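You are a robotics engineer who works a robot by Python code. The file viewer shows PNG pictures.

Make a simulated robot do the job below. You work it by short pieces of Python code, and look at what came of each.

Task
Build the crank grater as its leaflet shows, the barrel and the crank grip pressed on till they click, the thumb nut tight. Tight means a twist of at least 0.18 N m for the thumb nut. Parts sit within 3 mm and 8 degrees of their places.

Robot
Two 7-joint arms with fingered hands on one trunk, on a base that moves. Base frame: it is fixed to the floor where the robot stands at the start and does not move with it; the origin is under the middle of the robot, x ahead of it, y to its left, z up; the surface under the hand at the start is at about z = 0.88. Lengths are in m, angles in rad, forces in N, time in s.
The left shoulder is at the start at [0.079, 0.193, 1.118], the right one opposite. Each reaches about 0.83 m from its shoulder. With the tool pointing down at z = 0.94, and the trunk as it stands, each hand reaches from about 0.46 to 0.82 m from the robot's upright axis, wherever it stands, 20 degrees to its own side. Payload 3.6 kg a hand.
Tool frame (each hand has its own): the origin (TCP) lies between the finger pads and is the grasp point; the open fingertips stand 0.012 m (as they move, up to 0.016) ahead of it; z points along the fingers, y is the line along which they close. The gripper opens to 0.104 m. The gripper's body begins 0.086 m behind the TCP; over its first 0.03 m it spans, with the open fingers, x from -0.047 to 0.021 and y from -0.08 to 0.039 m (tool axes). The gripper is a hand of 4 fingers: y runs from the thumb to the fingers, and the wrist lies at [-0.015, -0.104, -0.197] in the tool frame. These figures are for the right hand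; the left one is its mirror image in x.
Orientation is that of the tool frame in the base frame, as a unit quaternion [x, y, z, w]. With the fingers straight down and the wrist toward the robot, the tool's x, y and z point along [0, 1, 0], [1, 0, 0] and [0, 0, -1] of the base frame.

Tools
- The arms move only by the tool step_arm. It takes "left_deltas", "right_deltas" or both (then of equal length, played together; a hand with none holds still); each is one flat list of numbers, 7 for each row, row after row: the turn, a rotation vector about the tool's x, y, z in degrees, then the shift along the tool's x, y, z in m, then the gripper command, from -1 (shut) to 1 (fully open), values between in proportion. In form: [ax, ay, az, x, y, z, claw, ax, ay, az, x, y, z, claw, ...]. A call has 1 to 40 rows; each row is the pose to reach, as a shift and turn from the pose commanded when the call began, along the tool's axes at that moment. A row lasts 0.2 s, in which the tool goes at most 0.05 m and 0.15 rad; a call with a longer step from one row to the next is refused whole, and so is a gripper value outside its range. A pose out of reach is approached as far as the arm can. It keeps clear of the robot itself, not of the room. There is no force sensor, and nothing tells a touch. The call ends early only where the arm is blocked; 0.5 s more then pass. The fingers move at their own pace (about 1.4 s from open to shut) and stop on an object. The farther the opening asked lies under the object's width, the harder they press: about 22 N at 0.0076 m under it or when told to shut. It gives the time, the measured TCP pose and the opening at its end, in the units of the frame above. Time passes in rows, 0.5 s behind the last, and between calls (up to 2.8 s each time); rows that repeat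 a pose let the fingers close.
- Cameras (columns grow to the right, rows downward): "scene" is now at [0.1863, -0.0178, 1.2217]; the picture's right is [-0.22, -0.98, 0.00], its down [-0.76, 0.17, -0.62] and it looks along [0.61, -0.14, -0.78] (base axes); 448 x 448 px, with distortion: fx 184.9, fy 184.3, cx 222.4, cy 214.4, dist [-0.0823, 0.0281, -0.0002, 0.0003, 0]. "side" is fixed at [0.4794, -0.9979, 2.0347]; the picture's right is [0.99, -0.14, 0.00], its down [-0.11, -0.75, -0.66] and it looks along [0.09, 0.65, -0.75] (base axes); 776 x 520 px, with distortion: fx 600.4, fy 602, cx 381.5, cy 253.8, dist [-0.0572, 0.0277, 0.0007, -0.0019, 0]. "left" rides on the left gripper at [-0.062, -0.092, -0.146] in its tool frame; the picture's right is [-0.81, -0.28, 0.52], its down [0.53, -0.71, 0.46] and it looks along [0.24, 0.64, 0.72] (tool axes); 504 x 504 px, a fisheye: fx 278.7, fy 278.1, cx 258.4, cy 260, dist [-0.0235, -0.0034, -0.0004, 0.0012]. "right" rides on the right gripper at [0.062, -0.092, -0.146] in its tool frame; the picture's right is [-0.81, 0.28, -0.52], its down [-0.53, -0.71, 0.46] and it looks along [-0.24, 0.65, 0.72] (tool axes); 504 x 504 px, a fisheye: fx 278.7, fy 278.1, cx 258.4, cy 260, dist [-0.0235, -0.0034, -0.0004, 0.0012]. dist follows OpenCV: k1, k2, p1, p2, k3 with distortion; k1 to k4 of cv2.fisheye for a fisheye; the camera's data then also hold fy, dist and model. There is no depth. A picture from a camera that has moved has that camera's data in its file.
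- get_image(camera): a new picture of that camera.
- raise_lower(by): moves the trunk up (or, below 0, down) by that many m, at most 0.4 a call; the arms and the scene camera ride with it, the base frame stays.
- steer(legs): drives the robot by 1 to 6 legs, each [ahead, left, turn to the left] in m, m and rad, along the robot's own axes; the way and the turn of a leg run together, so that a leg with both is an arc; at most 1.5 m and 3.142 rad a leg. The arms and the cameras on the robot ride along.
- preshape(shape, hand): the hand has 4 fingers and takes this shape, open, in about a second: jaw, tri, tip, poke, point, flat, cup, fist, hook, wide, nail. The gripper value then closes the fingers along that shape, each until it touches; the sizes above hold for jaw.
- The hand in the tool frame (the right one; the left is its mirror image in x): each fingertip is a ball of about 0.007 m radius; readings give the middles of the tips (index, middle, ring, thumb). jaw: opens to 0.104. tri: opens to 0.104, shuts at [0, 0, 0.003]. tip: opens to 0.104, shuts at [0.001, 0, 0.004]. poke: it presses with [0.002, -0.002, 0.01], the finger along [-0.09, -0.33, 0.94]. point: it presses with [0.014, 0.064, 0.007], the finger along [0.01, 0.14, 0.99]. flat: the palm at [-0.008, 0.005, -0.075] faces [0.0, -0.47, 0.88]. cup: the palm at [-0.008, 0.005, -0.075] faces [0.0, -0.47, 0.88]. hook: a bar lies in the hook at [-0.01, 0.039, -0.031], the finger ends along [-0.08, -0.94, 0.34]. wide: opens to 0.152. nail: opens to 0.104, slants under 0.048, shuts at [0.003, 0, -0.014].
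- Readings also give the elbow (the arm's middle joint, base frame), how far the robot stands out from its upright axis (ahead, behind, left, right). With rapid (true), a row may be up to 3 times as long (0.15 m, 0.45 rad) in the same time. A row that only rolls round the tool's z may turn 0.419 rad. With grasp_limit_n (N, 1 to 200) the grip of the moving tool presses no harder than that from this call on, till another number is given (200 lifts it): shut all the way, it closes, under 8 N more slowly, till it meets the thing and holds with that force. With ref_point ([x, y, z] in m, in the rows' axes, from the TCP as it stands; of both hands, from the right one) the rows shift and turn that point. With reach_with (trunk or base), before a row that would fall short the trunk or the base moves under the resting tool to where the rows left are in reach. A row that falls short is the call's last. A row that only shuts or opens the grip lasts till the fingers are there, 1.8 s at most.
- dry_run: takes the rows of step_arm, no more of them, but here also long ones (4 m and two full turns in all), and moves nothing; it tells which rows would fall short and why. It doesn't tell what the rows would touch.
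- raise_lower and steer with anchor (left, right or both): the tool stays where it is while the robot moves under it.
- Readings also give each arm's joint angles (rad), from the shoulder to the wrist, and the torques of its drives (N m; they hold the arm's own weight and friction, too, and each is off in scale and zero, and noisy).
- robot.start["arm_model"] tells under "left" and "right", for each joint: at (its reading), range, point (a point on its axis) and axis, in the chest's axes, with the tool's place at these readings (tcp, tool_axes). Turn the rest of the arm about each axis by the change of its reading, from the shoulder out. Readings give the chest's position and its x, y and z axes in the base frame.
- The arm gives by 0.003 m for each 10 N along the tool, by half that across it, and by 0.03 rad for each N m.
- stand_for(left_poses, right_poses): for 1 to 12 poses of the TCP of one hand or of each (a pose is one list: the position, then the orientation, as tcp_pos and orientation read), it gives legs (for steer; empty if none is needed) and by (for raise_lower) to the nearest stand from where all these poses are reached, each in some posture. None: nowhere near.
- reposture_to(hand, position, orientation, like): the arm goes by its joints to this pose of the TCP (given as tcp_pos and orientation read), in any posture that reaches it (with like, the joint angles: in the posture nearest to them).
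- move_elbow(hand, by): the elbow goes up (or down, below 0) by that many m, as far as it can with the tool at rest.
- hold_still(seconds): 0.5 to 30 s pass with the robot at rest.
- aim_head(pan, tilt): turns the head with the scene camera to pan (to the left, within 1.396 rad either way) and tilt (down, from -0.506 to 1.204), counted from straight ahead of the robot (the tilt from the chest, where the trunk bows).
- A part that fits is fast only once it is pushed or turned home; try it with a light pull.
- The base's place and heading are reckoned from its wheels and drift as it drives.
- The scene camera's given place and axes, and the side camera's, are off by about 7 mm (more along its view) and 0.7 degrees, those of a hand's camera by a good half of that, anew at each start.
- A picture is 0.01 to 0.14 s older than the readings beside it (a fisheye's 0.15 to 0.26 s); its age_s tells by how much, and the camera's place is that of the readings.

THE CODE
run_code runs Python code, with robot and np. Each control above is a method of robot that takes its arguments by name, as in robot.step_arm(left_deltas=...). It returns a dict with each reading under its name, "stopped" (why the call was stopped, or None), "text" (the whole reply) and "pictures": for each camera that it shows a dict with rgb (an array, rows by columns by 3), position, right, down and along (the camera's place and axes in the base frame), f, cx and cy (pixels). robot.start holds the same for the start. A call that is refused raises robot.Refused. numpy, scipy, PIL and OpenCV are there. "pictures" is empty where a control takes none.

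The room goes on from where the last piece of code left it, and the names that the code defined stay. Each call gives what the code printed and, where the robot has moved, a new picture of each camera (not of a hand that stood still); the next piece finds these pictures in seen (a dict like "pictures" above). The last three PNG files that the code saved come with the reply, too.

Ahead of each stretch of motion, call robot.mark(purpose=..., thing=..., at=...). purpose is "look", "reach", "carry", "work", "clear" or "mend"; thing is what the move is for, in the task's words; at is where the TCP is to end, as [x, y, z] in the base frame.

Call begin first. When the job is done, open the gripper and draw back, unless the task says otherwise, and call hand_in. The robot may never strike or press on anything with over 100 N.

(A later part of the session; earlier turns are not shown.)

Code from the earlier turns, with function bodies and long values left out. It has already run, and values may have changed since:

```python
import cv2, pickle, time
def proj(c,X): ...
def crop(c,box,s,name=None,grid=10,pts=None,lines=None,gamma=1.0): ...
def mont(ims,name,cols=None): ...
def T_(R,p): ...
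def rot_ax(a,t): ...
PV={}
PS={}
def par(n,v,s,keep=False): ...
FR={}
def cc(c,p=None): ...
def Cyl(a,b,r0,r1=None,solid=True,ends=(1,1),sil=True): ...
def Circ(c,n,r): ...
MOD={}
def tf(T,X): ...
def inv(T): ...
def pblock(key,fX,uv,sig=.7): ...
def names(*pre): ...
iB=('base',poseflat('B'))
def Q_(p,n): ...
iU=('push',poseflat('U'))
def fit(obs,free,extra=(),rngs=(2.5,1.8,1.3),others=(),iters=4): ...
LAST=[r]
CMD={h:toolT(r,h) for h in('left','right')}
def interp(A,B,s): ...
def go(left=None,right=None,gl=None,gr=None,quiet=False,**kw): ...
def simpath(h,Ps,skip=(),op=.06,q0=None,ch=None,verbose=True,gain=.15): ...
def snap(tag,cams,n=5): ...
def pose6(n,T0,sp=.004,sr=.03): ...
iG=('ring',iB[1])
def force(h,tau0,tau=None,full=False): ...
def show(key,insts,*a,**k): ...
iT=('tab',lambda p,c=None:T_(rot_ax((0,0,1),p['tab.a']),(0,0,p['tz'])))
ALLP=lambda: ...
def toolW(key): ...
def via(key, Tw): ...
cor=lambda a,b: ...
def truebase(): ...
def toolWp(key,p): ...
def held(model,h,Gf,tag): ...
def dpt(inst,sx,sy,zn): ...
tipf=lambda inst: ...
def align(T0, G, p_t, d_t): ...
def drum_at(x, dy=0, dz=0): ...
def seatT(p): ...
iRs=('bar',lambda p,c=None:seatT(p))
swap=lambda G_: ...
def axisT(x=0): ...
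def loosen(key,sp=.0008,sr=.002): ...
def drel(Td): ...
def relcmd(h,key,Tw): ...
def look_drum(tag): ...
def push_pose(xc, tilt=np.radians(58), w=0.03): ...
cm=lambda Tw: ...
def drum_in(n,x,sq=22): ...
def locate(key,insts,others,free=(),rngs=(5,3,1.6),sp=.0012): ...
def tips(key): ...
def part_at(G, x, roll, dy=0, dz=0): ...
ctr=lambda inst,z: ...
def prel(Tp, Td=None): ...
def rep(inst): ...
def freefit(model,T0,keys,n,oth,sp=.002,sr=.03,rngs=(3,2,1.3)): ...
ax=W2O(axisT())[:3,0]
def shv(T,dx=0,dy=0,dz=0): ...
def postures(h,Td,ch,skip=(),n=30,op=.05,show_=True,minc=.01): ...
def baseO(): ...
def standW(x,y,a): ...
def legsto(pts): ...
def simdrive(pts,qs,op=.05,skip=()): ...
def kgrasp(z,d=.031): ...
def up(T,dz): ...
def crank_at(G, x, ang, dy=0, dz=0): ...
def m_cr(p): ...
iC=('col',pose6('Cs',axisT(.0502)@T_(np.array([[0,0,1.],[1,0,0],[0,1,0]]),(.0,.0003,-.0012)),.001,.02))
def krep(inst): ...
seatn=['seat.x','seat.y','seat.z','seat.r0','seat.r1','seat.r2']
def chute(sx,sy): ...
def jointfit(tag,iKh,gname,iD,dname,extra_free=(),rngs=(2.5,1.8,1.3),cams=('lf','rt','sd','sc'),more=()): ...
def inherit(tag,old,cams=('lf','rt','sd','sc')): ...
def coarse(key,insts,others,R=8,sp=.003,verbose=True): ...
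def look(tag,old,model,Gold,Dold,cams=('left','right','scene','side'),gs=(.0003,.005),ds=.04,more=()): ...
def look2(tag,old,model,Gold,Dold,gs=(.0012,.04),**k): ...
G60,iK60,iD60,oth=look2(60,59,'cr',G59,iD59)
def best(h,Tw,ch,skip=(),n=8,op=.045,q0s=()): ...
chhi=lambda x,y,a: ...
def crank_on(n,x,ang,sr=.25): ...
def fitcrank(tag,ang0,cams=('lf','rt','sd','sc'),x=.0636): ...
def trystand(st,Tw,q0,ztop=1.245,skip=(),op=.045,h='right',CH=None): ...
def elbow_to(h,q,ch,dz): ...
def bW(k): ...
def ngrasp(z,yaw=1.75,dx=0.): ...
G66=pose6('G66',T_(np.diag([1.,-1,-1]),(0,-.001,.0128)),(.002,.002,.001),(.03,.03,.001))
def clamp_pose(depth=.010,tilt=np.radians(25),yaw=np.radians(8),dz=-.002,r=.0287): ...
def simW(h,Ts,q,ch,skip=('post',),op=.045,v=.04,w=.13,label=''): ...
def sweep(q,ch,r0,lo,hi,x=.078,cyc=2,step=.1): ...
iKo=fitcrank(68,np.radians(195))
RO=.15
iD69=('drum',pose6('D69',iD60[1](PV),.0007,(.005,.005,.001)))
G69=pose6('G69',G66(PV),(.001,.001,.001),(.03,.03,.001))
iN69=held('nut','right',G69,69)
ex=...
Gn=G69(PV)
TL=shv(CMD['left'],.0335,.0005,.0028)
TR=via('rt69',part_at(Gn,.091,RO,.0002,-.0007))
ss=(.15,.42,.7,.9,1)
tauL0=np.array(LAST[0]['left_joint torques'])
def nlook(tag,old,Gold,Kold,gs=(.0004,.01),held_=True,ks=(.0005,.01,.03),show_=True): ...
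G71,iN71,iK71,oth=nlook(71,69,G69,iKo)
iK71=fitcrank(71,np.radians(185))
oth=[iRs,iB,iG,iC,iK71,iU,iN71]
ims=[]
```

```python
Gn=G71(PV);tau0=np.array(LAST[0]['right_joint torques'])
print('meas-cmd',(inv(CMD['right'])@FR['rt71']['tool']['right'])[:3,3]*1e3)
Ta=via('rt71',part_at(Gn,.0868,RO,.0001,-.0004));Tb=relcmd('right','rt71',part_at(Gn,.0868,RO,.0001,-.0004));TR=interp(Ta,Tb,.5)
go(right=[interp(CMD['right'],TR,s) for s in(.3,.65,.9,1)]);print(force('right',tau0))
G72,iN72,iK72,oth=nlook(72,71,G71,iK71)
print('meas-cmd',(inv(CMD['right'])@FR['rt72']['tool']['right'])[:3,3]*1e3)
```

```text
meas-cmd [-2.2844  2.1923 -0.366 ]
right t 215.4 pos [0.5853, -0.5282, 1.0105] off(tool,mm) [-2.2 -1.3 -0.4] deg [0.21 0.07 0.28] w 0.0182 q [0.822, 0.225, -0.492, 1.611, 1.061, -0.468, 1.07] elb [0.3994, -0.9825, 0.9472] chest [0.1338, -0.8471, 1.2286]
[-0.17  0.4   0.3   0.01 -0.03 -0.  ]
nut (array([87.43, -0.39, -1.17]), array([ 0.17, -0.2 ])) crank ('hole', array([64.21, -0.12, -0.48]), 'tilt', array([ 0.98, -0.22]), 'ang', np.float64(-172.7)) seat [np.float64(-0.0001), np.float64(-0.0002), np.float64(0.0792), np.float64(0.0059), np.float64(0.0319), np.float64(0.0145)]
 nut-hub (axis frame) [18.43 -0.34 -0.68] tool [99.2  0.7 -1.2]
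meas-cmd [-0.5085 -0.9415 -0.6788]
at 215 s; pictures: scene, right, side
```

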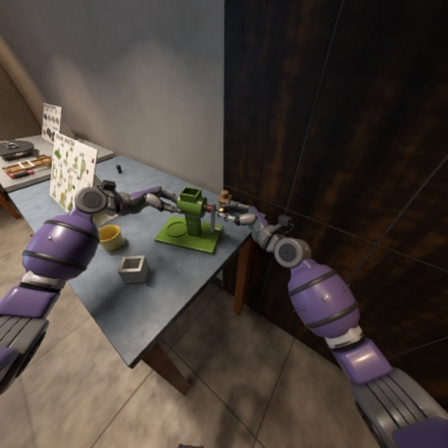

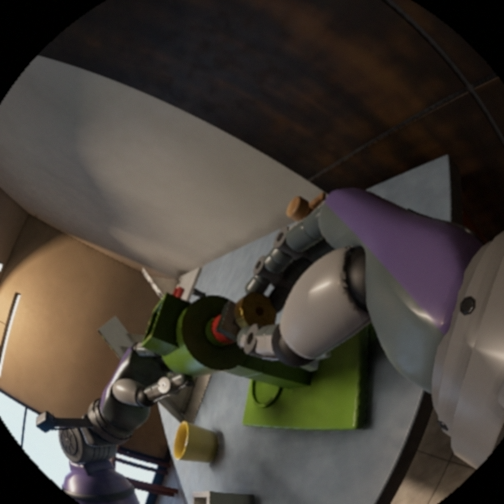

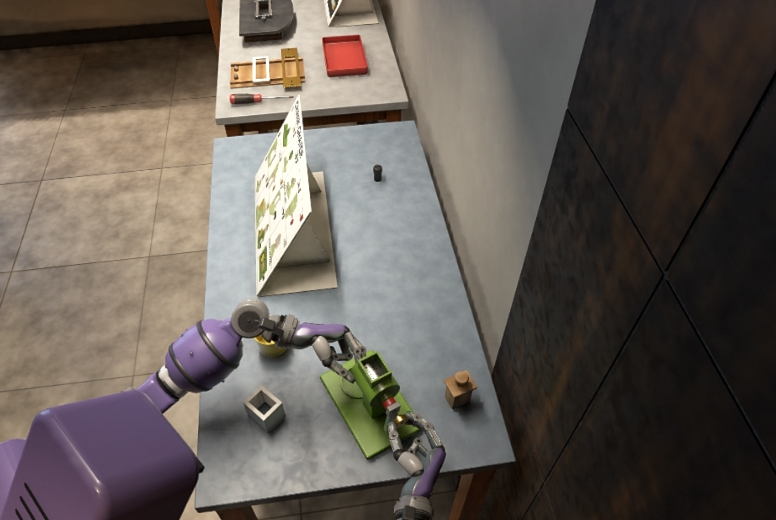

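```python
C0=CMD['right'].copy();tau0=np.array(LAST[0]['right_joint torques'])
go(right=[shv(C0,-d,.0003,.0007) for d in(.0006,.0018,.003,.004,.0044)]);print(force('right',tau0),LAST[0]['right_fingertips'])
G73,iN73,iK73,oth=nlook(73,72,G72,iK72,gs=(.001,.03))
print('meas-cmd',(inv(CMD['right'])@FR['rt73']['tool']['right'])[:3,3]*1e3,(inv(G72(PV))@G73(PV)).round(4))
```

```text
right t 216.6 pos [0.5862, -0.5227, 1.0114] off(tool,mm) [-1.8  1.2  0. ] deg [0.21 0.07 0.28] w 0.0182 q [0.829, 0.215, -0.496, 1.599, 1.054, -0.466, 1.07] elb [0.4013, -0.9813, 0.9494] chest [0.1338, -0.8471, 1.2286]
[ 0.85  1.81 -0.36  0.02  0.02  0.03] [[0.0088, 0.0162, 0.0034], [-0.0084, 0.0136, 0.004], [-0.0253, -0.0041, -0.0658], [0.0002, -0.0176, 0.0018]]
nut (array([83.15,  0.22, -0.75]), array([ 0.52, -0.35])) crank ('hole', array([64.27, -0.11, -0.45]), 'tilt', array([ 1.02, -0.26]), 'ang', np.float64(-172.6)) seat [np.float64(-0.0001), np.float64(-0.0002), np.float64(0.0791), np.float64(0.0066), np.float64(0.0311), np.float64(0.0143)]
 nut-hub (axis frame) [14.08  0.25 -0.27] tool [94.9  1.5 -0.8]
meas-cmd [-1.365   1.4651 -1.2361] [[ 1.     -0.     -0.0007  0.    ]
 [-0.      1.     -0.0067  0.0002]
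 [ 0.0007  0.0067  1.      0.0001]
 [ 0.      0.      0.      1.    ]]
at 217 s; pictures: scene, right, side
```

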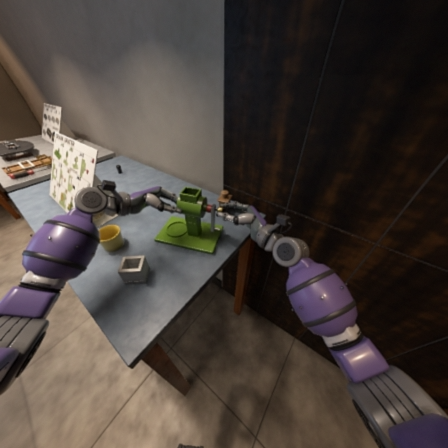

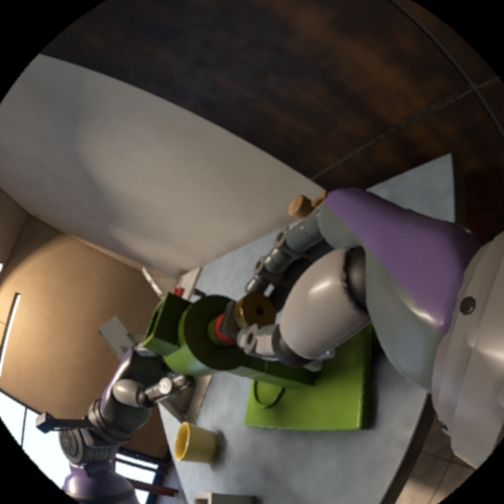

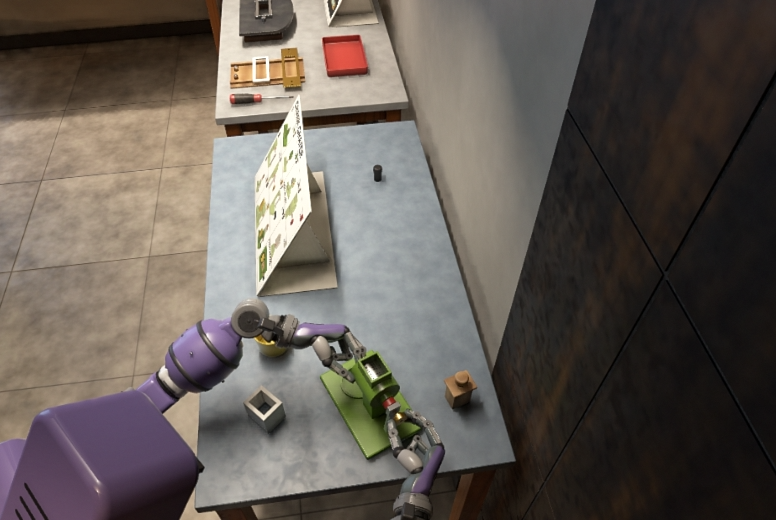

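View /workdir/runs/start0/m73.png

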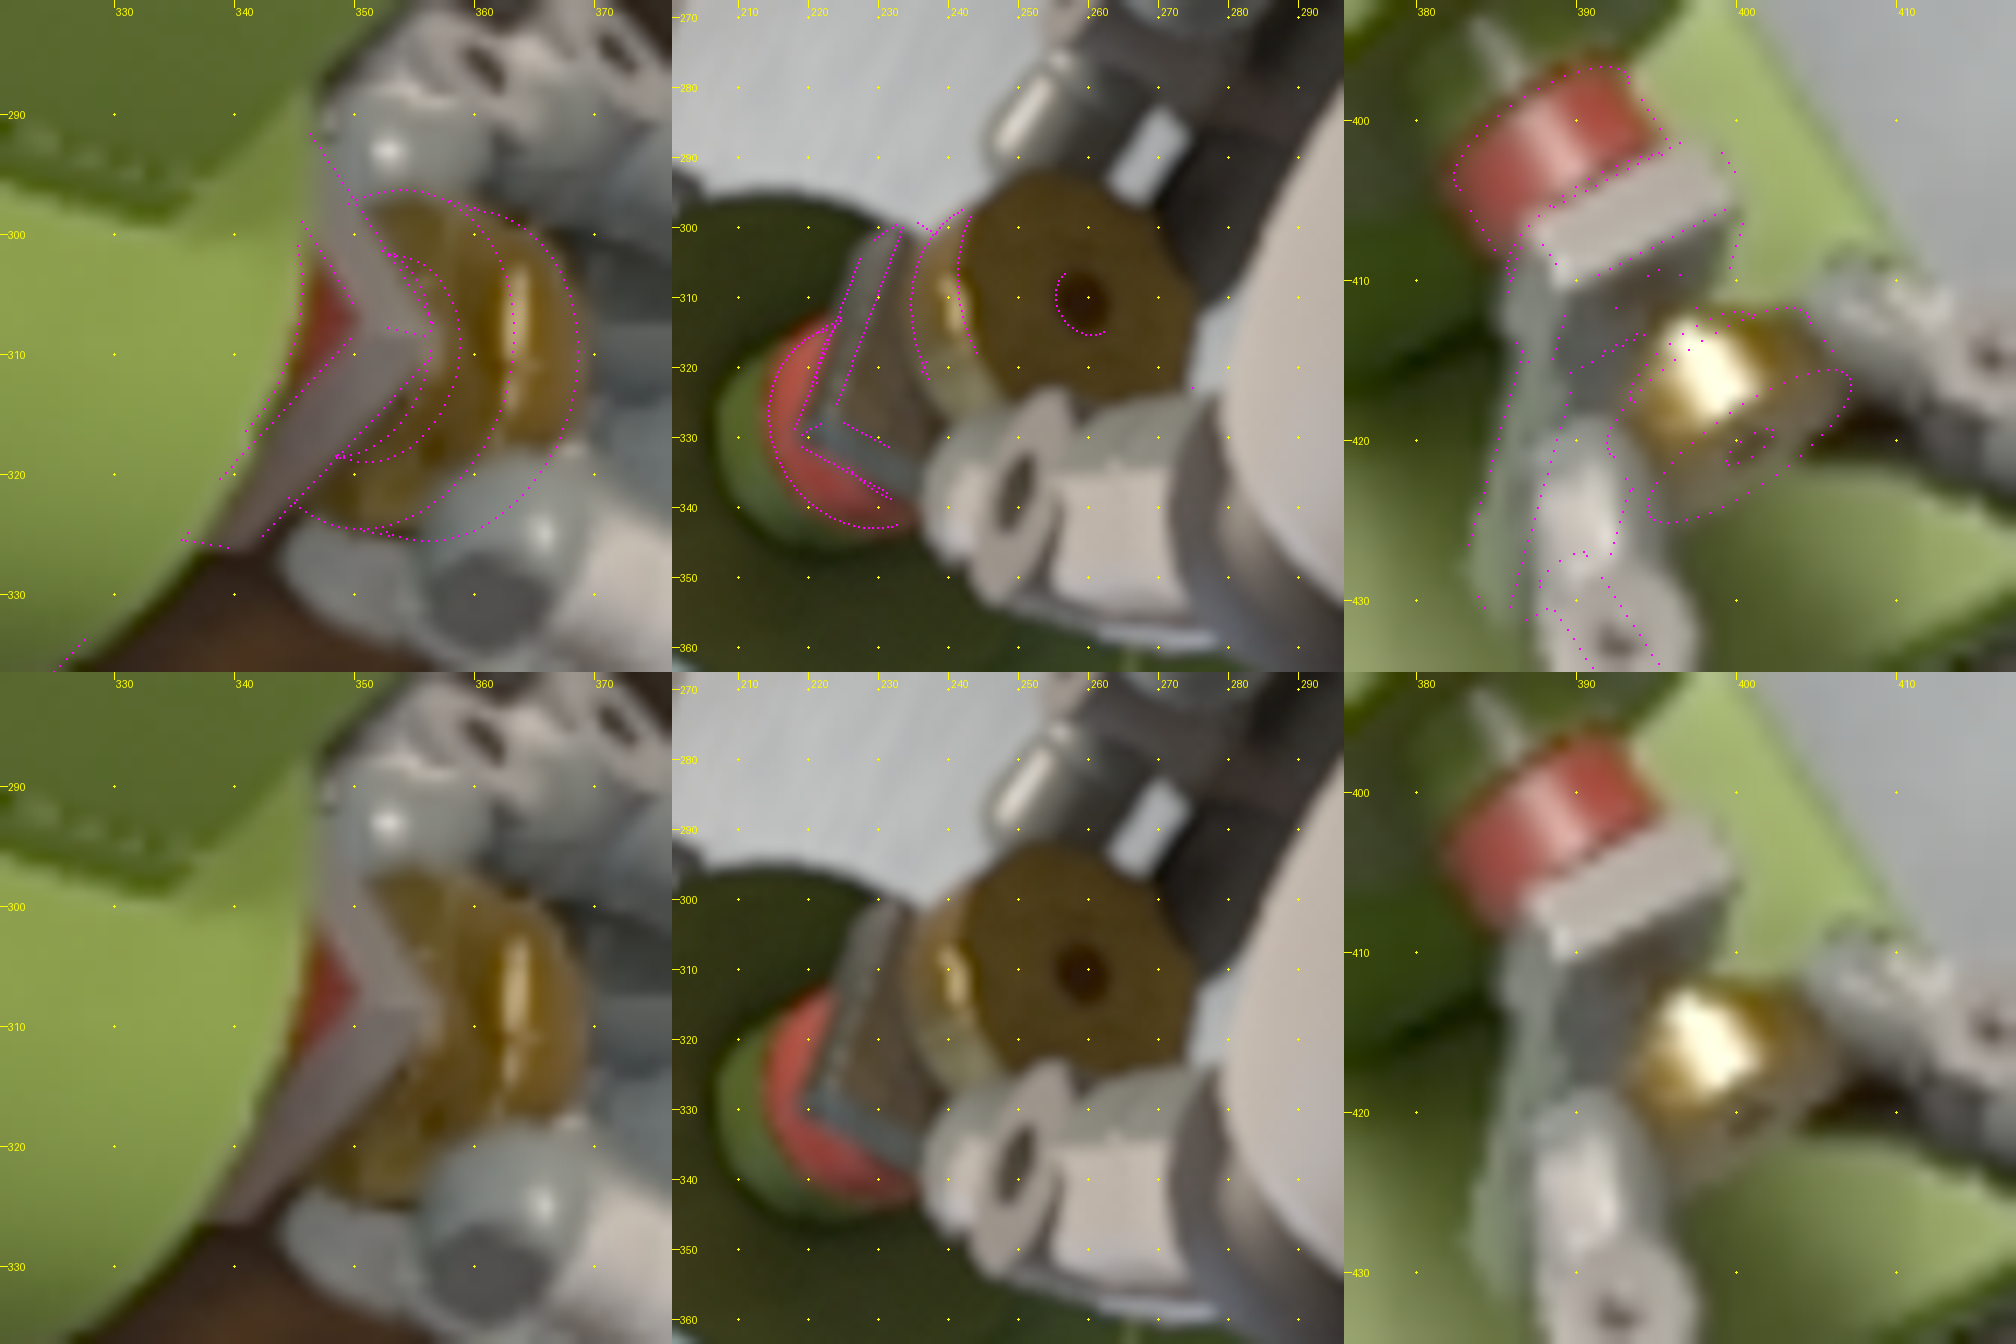

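```python
C0=CMD['right'].copy()
go(right=[shv(C0,-d,0,.0001) for d in(.001,.0022,.0032,.0035)]);print(force('right',tau0),LAST[0]['right_fingertips'])
G74,iN74,iK74,oth=nlook(74,73,G73,iK73,gs=(.001,.03))
print('meas-cmd',(inv(CMD['right'])@FR['rt74']['tool']['right'])[:3,3]*1e3,(inv(G72(PV))@G74(PV)).round(4))
```

```text
right t 217.6 pos [0.5834, -0.5195, 1.0114] off(tool,mm) [-2.3 -0.2  0.5] deg [0.21 0.07 0.28] w 0.0177 q [0.829, 0.202, -0.497, 1.597, 1.037, -0.468, 1.077] elb [0.399, -0.9798, 0.9489] chest [0.1338, -0.847, 1.2286]
[ 0.43  0.5  -0.22 -0.07  0.07 -0.1 ] [[0.0088, 0.0162, 0.0034], [-0.0084, 0.0136, 0.004], [-0.0253, -0.0041, -0.0658], [0.0002, -0.0176, 0.0018]]
nut (array([78.58,  0.17, -0.62]), array([ 0.87, -0.74])) crank ('hole', array([64.36, -0.22, -0.35]), 'tilt', array([ 1.  , -0.28]), 'ang', np.float64(-172.6)) seat [np.float64(-0.0001), np.float64(-0.0002), np.float64(0.0791), np.float64(0.007), np.float64(0.0309), np.float64(0.0147)]
 nut-hub (axis frame) [ 9.43  0.3  -0.25] tool [90.3  1.5 -0.9]
meas-cmd [-1.684   0.9052 -0.954 ] [[ 1.     -0.     -0.0063  0.0002]
 [-0.0001  0.9999 -0.0139  0.0003]
 [ 0.0063  0.0139  0.9999  0.0001]
 [ 0.      0.      0.      1.    ]]
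at 218 s; pictures: scene, right, side
```

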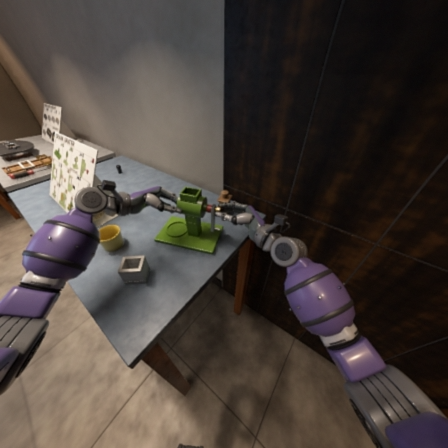

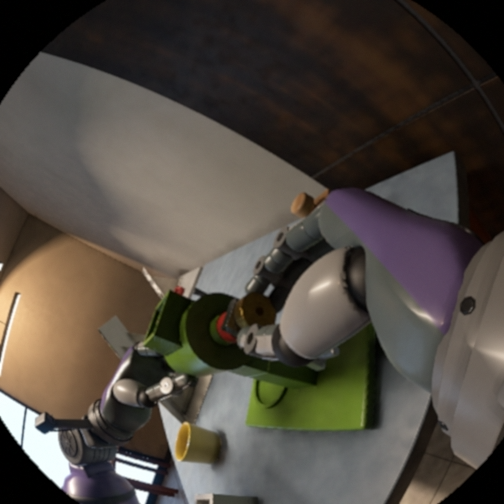

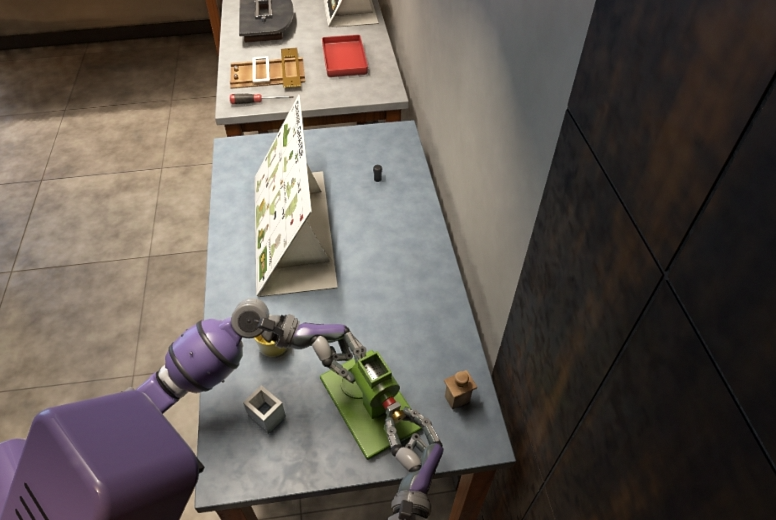

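View /workdir/runs/start0/m74.png

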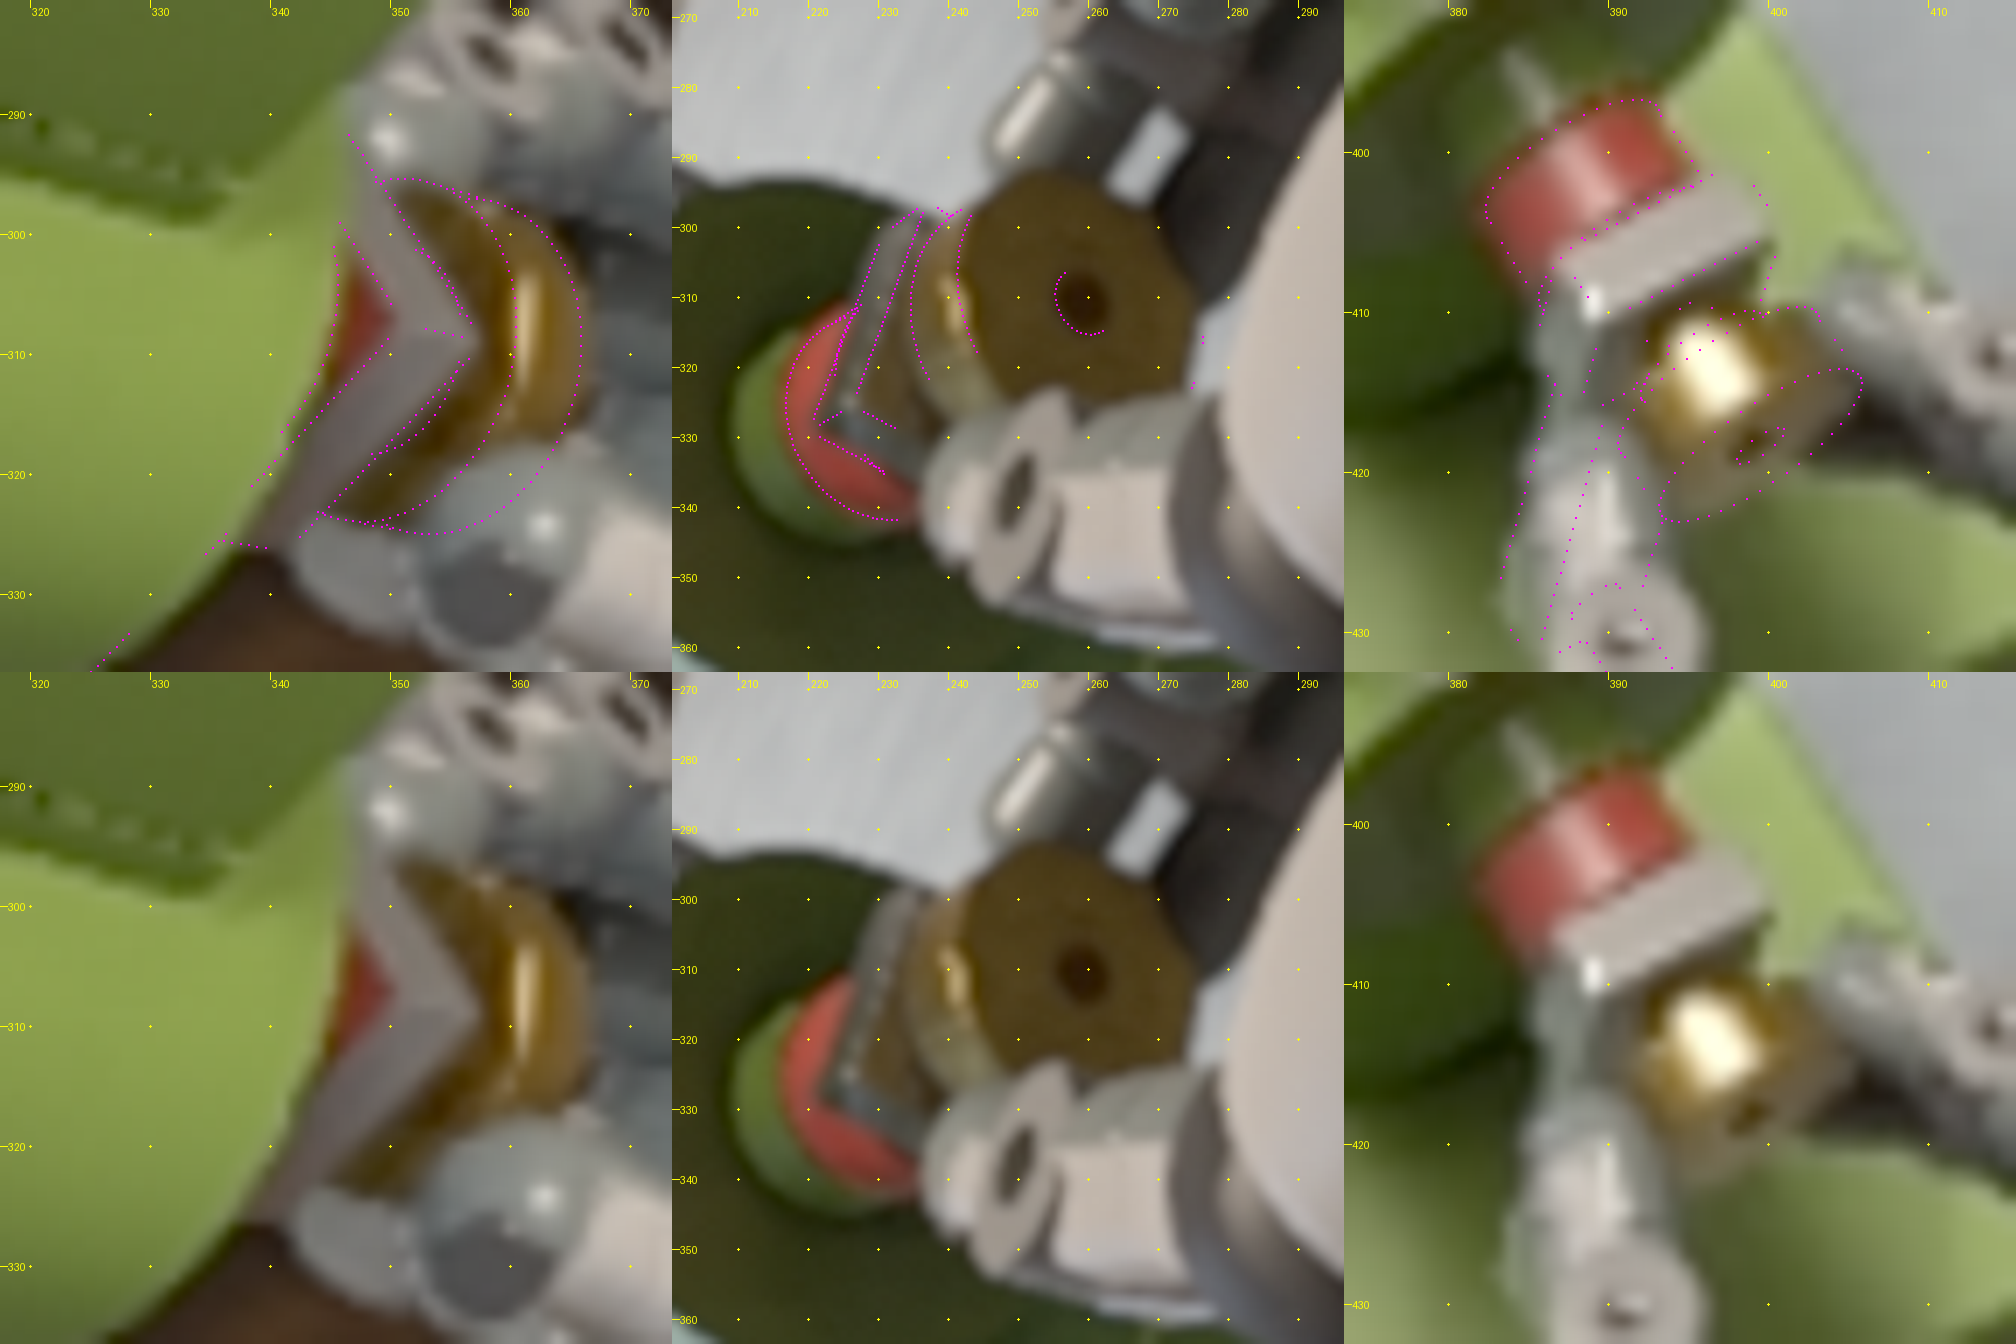

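```python
C0=CMD['right'].copy()
go(right=[shv(C0,-d,0,.0001) for d in(.001,.0022,.003,.0033)]);print(force('right',tau0),LAST[0]['right_fingertips'],ax)
G75,iN75,iK75,oth=nlook(75,74,G74,iK74,gs=(.001,.03))
print('meas-cmd',(inv(CMD['right'])@FR['rt75']['tool']['right'])[:3,3]*1e3,(inv(G72(PV))@G75(PV)).round(4))
```

```text
right t 218.8 pos [0.5836, -0.5178, 1.0119] off(tool,mm) [-1.8  0.5 -1.2] deg [0.08 0.08 0.28] w 0.0177 q [0.852, 0.234, -0.546, 1.59, 1.03, -0.426, 1.126] elb [0.4063, -0.9829, 0.9553] chest [0.133, -0.8473, 1.2285]
[-0.45  1.75  0.03 -0.06  0.02  0.02] [[0.0088, 0.0162, 0.0034], [-0.0096, 0.0133, 0.0041], [-0.0253, -0.0041, -0.0658], [-0.0002, -0.018, 0.003]] [ 0.3521 -0.9357 -0.021 ]
nut (array([77.55,  0.55, -0.67]), array([ 0.23, -0.78])) crank ('hole', array([64.42, -0.04, -0.4 ]), 'tilt', array([ 0.87, -0.27]), 'ang', np.float64(-172.7)) seat [np.float64(-0.0001), np.float64(-0.0001), np.float64(0.0791), np.float64(0.0078), np.float64(0.0274), np.float64(0.0178)]
 nut-hub (axis frame) [ 8.33  0.52 -0.25] tool [88.8  2.  -1.1]
meas-cmd [-2.8859  0.8868 -2.3491] [[ 1.      0.     -0.0039  0.0002]
 [-0.      1.     -0.0064  0.0004]
 [ 0.0039  0.0064  1.      0.0005]
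 [ 0.      0.      0.      1.    ]]
at 219 s; pictures: scene, side
```

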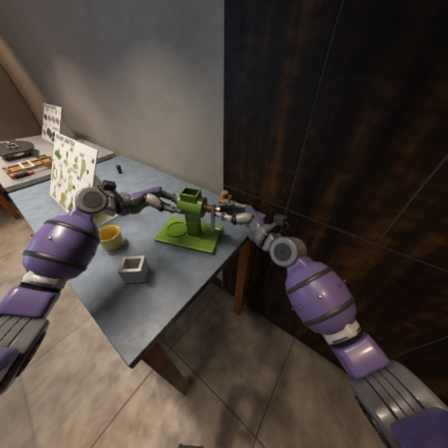

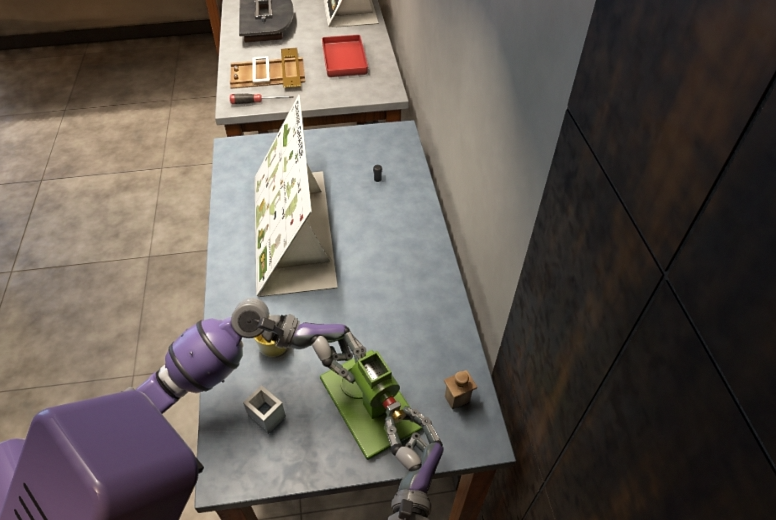

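View /workdir/runs/start0/m75.png

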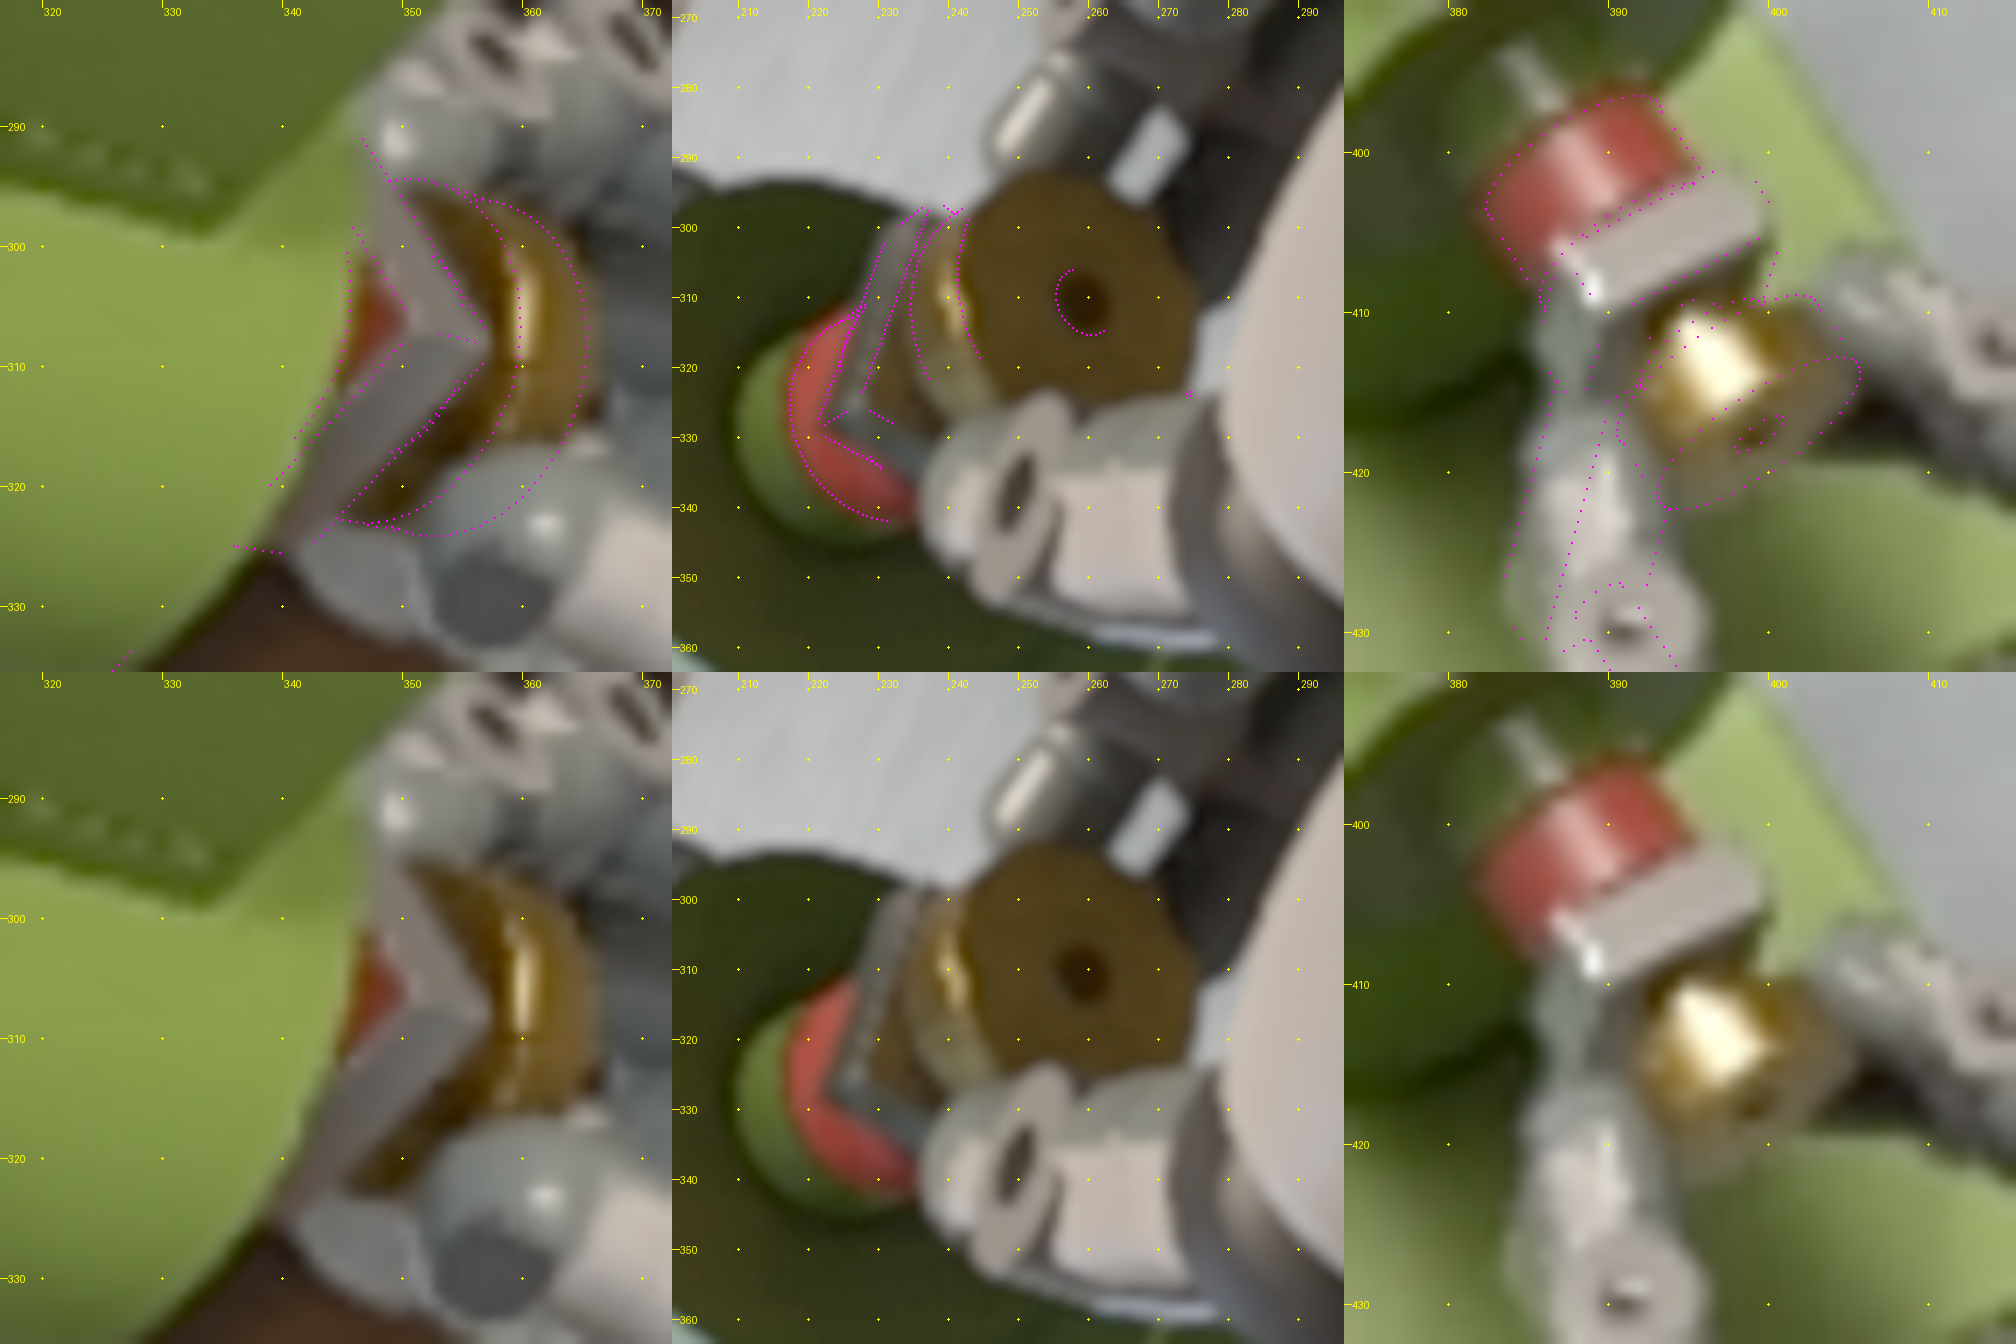

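```python
robot.mark(purpose='work',thing='thumb nut',at=[float(v) for v in CMD['right'][:3,3]])
def shaft_in_tool(key,pt):
    Ti=inv(toolW(key));return Ti[:3,:3]@(-axisT()[:3,0]),pt
d_,p_=shaft_in_tool('rt75',G75(PV)[:3,3]);print(d_,p_)
def rollT(th,d,p,adv=0.):
    R=rot_ax(d,th);return T_(R,p-R@p+d*adv)
C0=CMD['right'].copy();TH=1.8;sp=np.array([.4,.8]+[1]*11+[.7,.3]);u=np.cumsum(sp)/sp.sum()
Ps=[C0@rollT(TH*s,d_,p_,.0005*s) for s in u]
simpath('right',Ps,gain=0,skip=('post',),op=.03)
tauL0=np.array(LAST[0]['left_joint torques'])
go(right=Ps);print(LAST[0]['right_joint torques'],force('left',tauL0),LAST[0]['right_fingertips'])
G76,iN76,iK76,oth=nlook(76,75,G75,iK75,gs=(.001,.03))
print('meas-cmd',(inv(CMD['right'])@FR['rt76']['tool']['right'])[:3,3]*1e3,(inv(G72(PV))@G76(PV)).round(4))
```

```text
[ 0.0129 -0.0052  0.9999] [ 0.0003 -0.0016  0.0112]
right 15 rows; err 0.0 lim (0.34, 6, 14) {} end q [ 1.28  0.01 -0.27  1.06  1.23 -1.67  2.35] elbow [ 0.466 -0.88   1.042]
right t 222.1 pos [0.5819, -0.518, 1.0115] off(tool,mm) [ 1.2  1.  -1.4] deg [-0.05 -0.34 -0.35] w 0.018 q [1.333, 0.148, -0.534, 1.058, 1.485, -1.518, 2.374] elb [0.4884, -0.9061, 1.0555] chest [0.1329, -0.8474, 1.2288]
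[16.0, -1.4, 1.79, 5.75, 0.24, 0.33, 0.04] [-1.1  -1.32  1.4   0.05  0.12  0.04] [[0.0084, 0.0156, 0.0038], [-0.0096, 0.0133, 0.0041], [-0.0253, -0.0041, -0.0658], [-0.0004, -0.0201, 0.003]]
nut (array([78.2 ,  1.11, -1.18]), array([-0.82,  0.57])) crank ('hole', array([64.18, -0.  , -0.92]), 'tilt', array([ 0.95, -0.25]), 'ang', np.float64(-172.6)) seat [np.float64(-0.0001), np.float64(0.0001), np.float64(0.0793), np.float64(0.0017), np.float64(0.0289), np.float64(0.0195)]
 nut-hub (axis frame) [ 9.23  1.03 -0.24] tool [90.1  0.6 -3.1]
meas-cmd [ 2.3173  0.6443 -0.8822] [[ 0.9999  0.0001 -0.0116 -0.0001]
 [-0.      1.      0.0052  0.0009]
 [ 0.0116 -0.0052  0.9999 -0.0001]
 [ 0.      0.      0.      1.    ]]
at 222 s; pictures: scene, right, side
```

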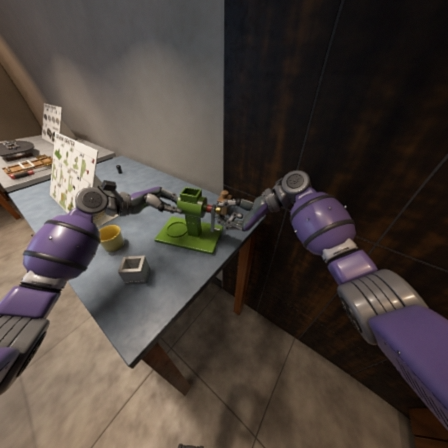

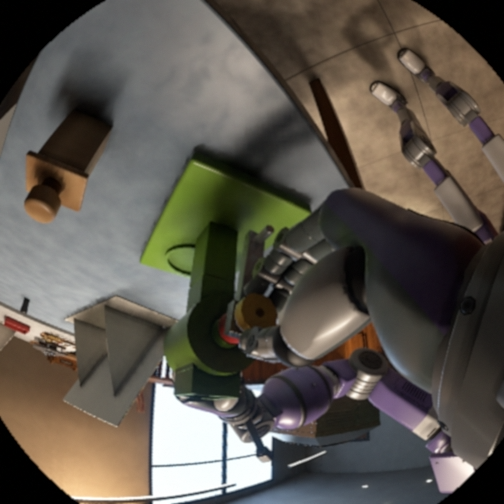

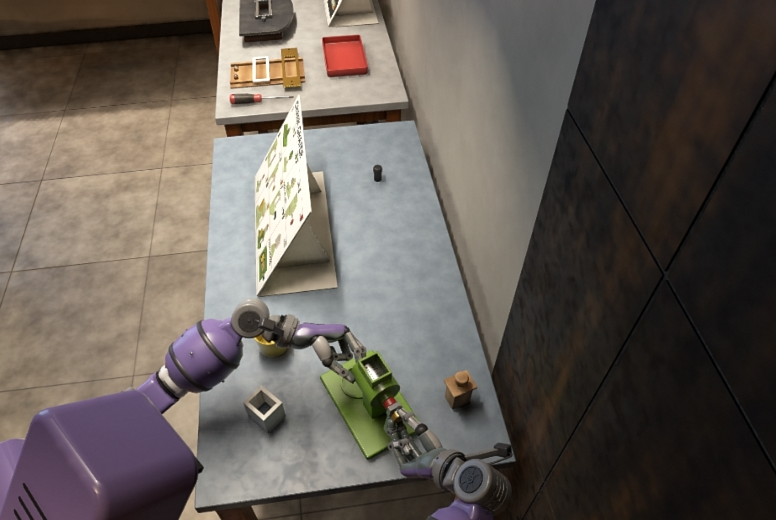

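View /workdir/runs/start0/m76.png

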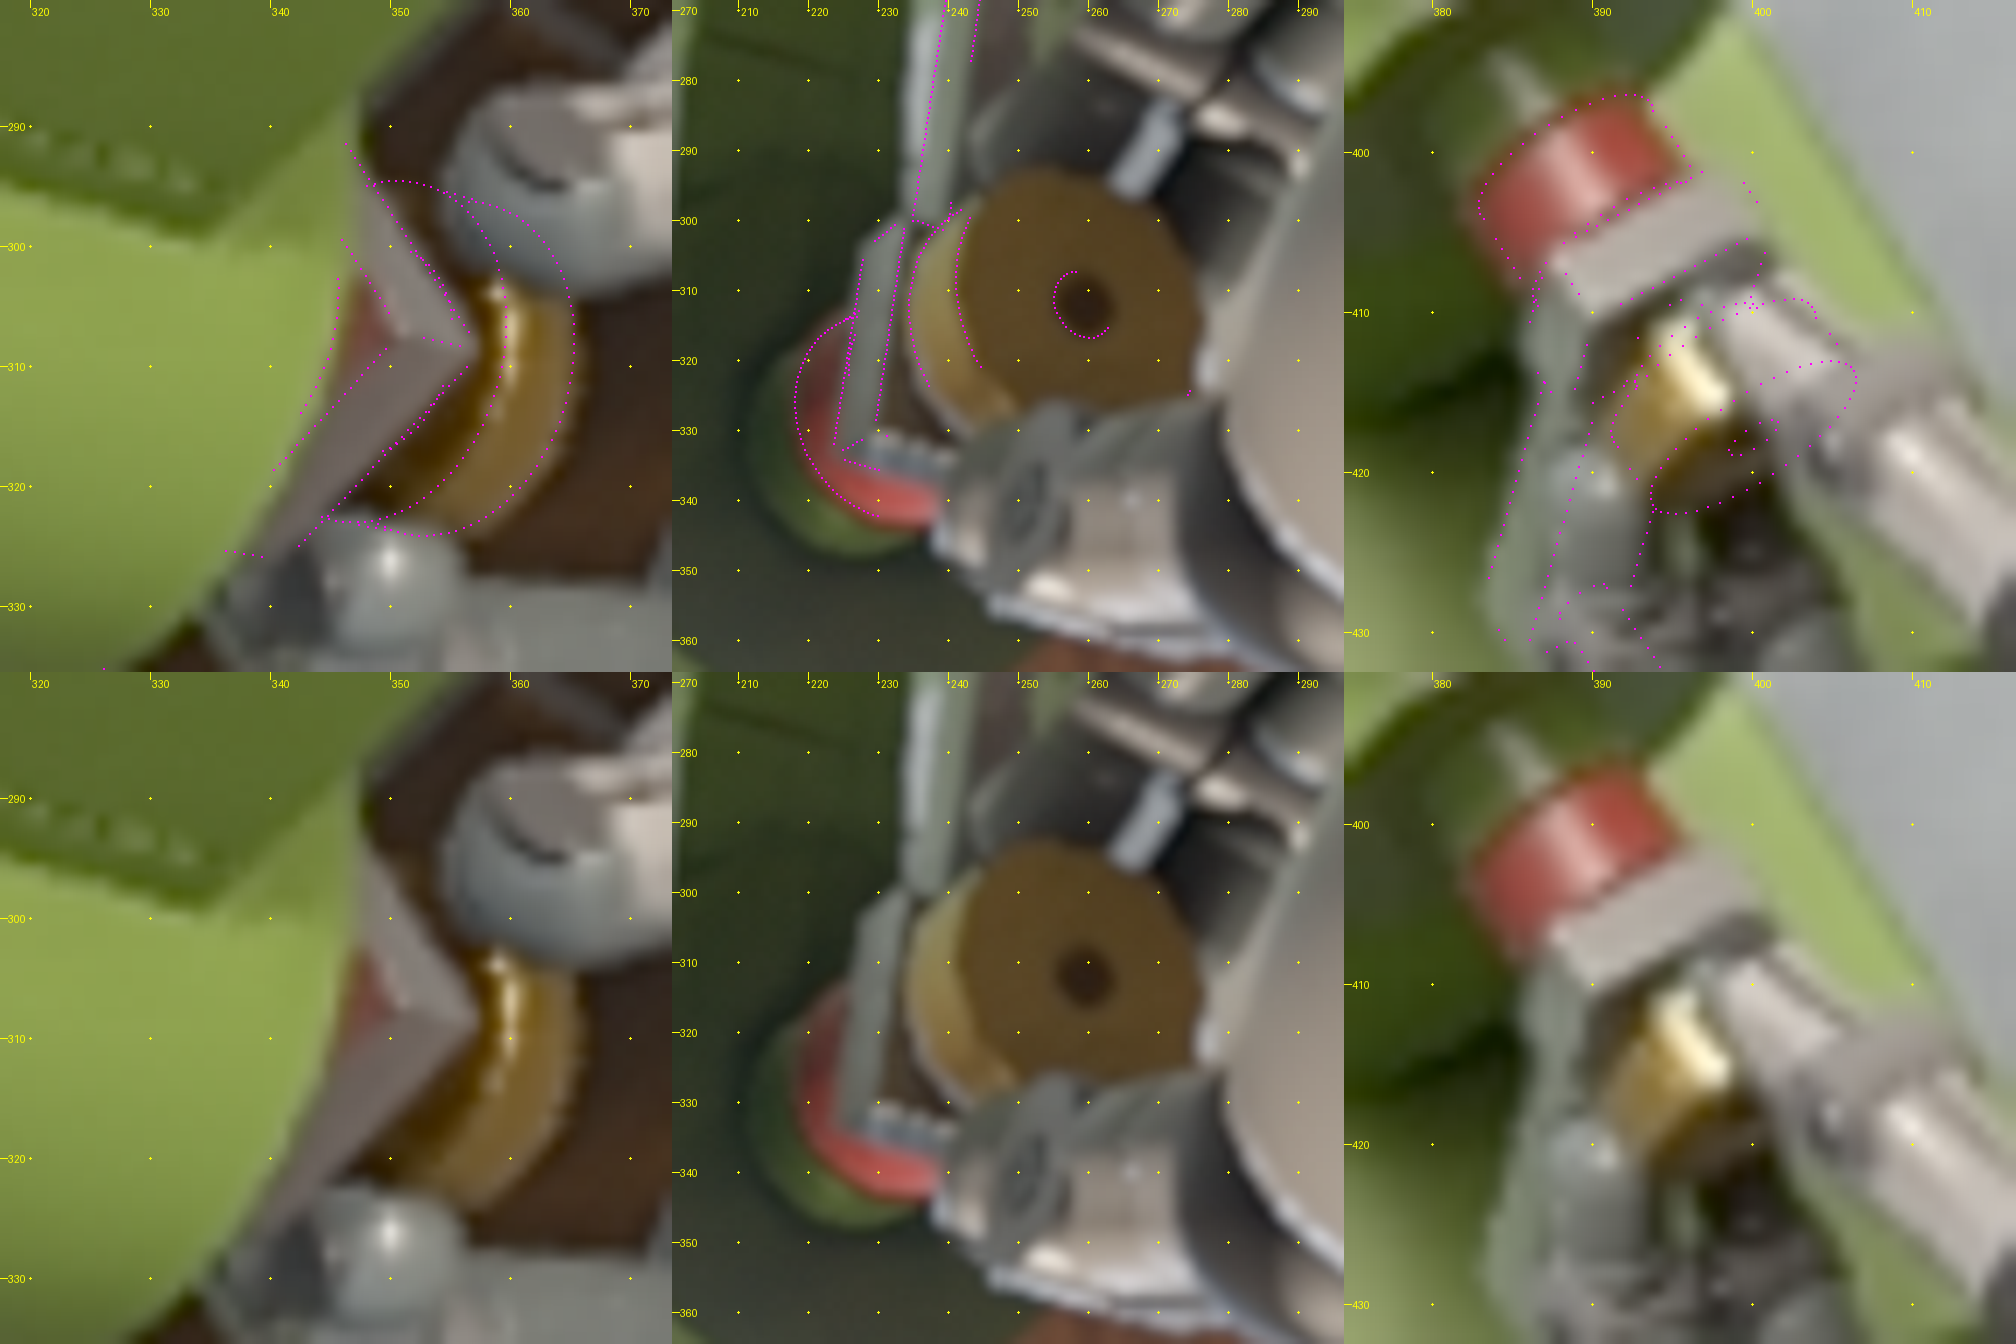

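```python
def nutgap(tag,Kinst,x0=.077,verbose=True,keys=('lf','sd')):
    # nut kept on the shaft; the right fingertips are masked
    out=[]
    for c in keys:
        k=c+str(tag);fr=FR[k];old=fr.get('mask',[]);tp=tf(toolW('rt'+str(tag)),np.array(fr['read']['right_fingertips']))[[0,1,3]];C_=cc(k);pol=[]
        for t in tp:
            if (t-tf(axisT(.083),np.zeros(3)))@(C_['position']-t)<-.0015 and c=='lf' and False: continue
            uv=proj(C_,np.array([t,t+axisT()[:3,0]*.02]));rr=.0095*(278 if c=='lf' else 600)/np.linalg.norm(t-C_['position']);a=np.linspace(0,2*np.pi,14,endpoint=False);o=np.c_[np.cos(a),np.sin(a)]*rr
            pol.append(cv2.convexHull(np.vstack([uv[0]+o,uv[1]+o]).astype(np.float32))[:,0].tolist())
        fr['mask']=list(old)+pol;Tk=Kinst[1](PV);ctr=inv(axisT())@Tk
        T0=axisT(x0)@T_(np.array([[0,0,1.],[1,0,0],[0,1,0]]),(0,ctr[1,3]+.0003,ctr[2,3]-.0002));i=('nut',pose6('tmpn',T0,(.00025,.00025,.004),(.005,.005,.001)))
        sg,M=fit([(k,i)],names('tmpn'),rngs=(2.5,1.6,1.2),others=[iRs,iC,Kinst,i]);fr['mask']=old
        out.append((round(float(rep(i)[0][0]-ctr[0,3]*1e3-PV['cr.hh']*1e3),2),round(sg['tmpn.t2']*1e3,2)))
    if verbose: print(tag,'gap mm',out)
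    return out[0][0]
for t_,K_,x0 in((72,iK72,.0874),(73,iK73,.083),(74,iK74,.0786),(75,iK75,.0775),(76,iK76,.0775)): nutgap(t_,K_,x0)
mont([crop(FR[k],(338,288,372,328),18,gamma=.6) for k in('lf74','lf75','lf76')],'g76.png')
```

```text
72 gap mm [(14.1, np.float64(0.99)), (13.68, np.float64(0.97))]
73 gap mm [(10.67, np.float64(0.91)), (9.12, np.float64(0.94))]
74 gap mm [(5.22, np.float64(0.99)), (4.28, np.float64(0.9))]
75 gap mm [(4.62, np.float64(0.8)), (4.0, np.float64(0.89))]
76 gap mm [(3.97, np.float64(0.59)), (3.49, np.float64(1.84))]
at 222 s; pictures: g76.png
```

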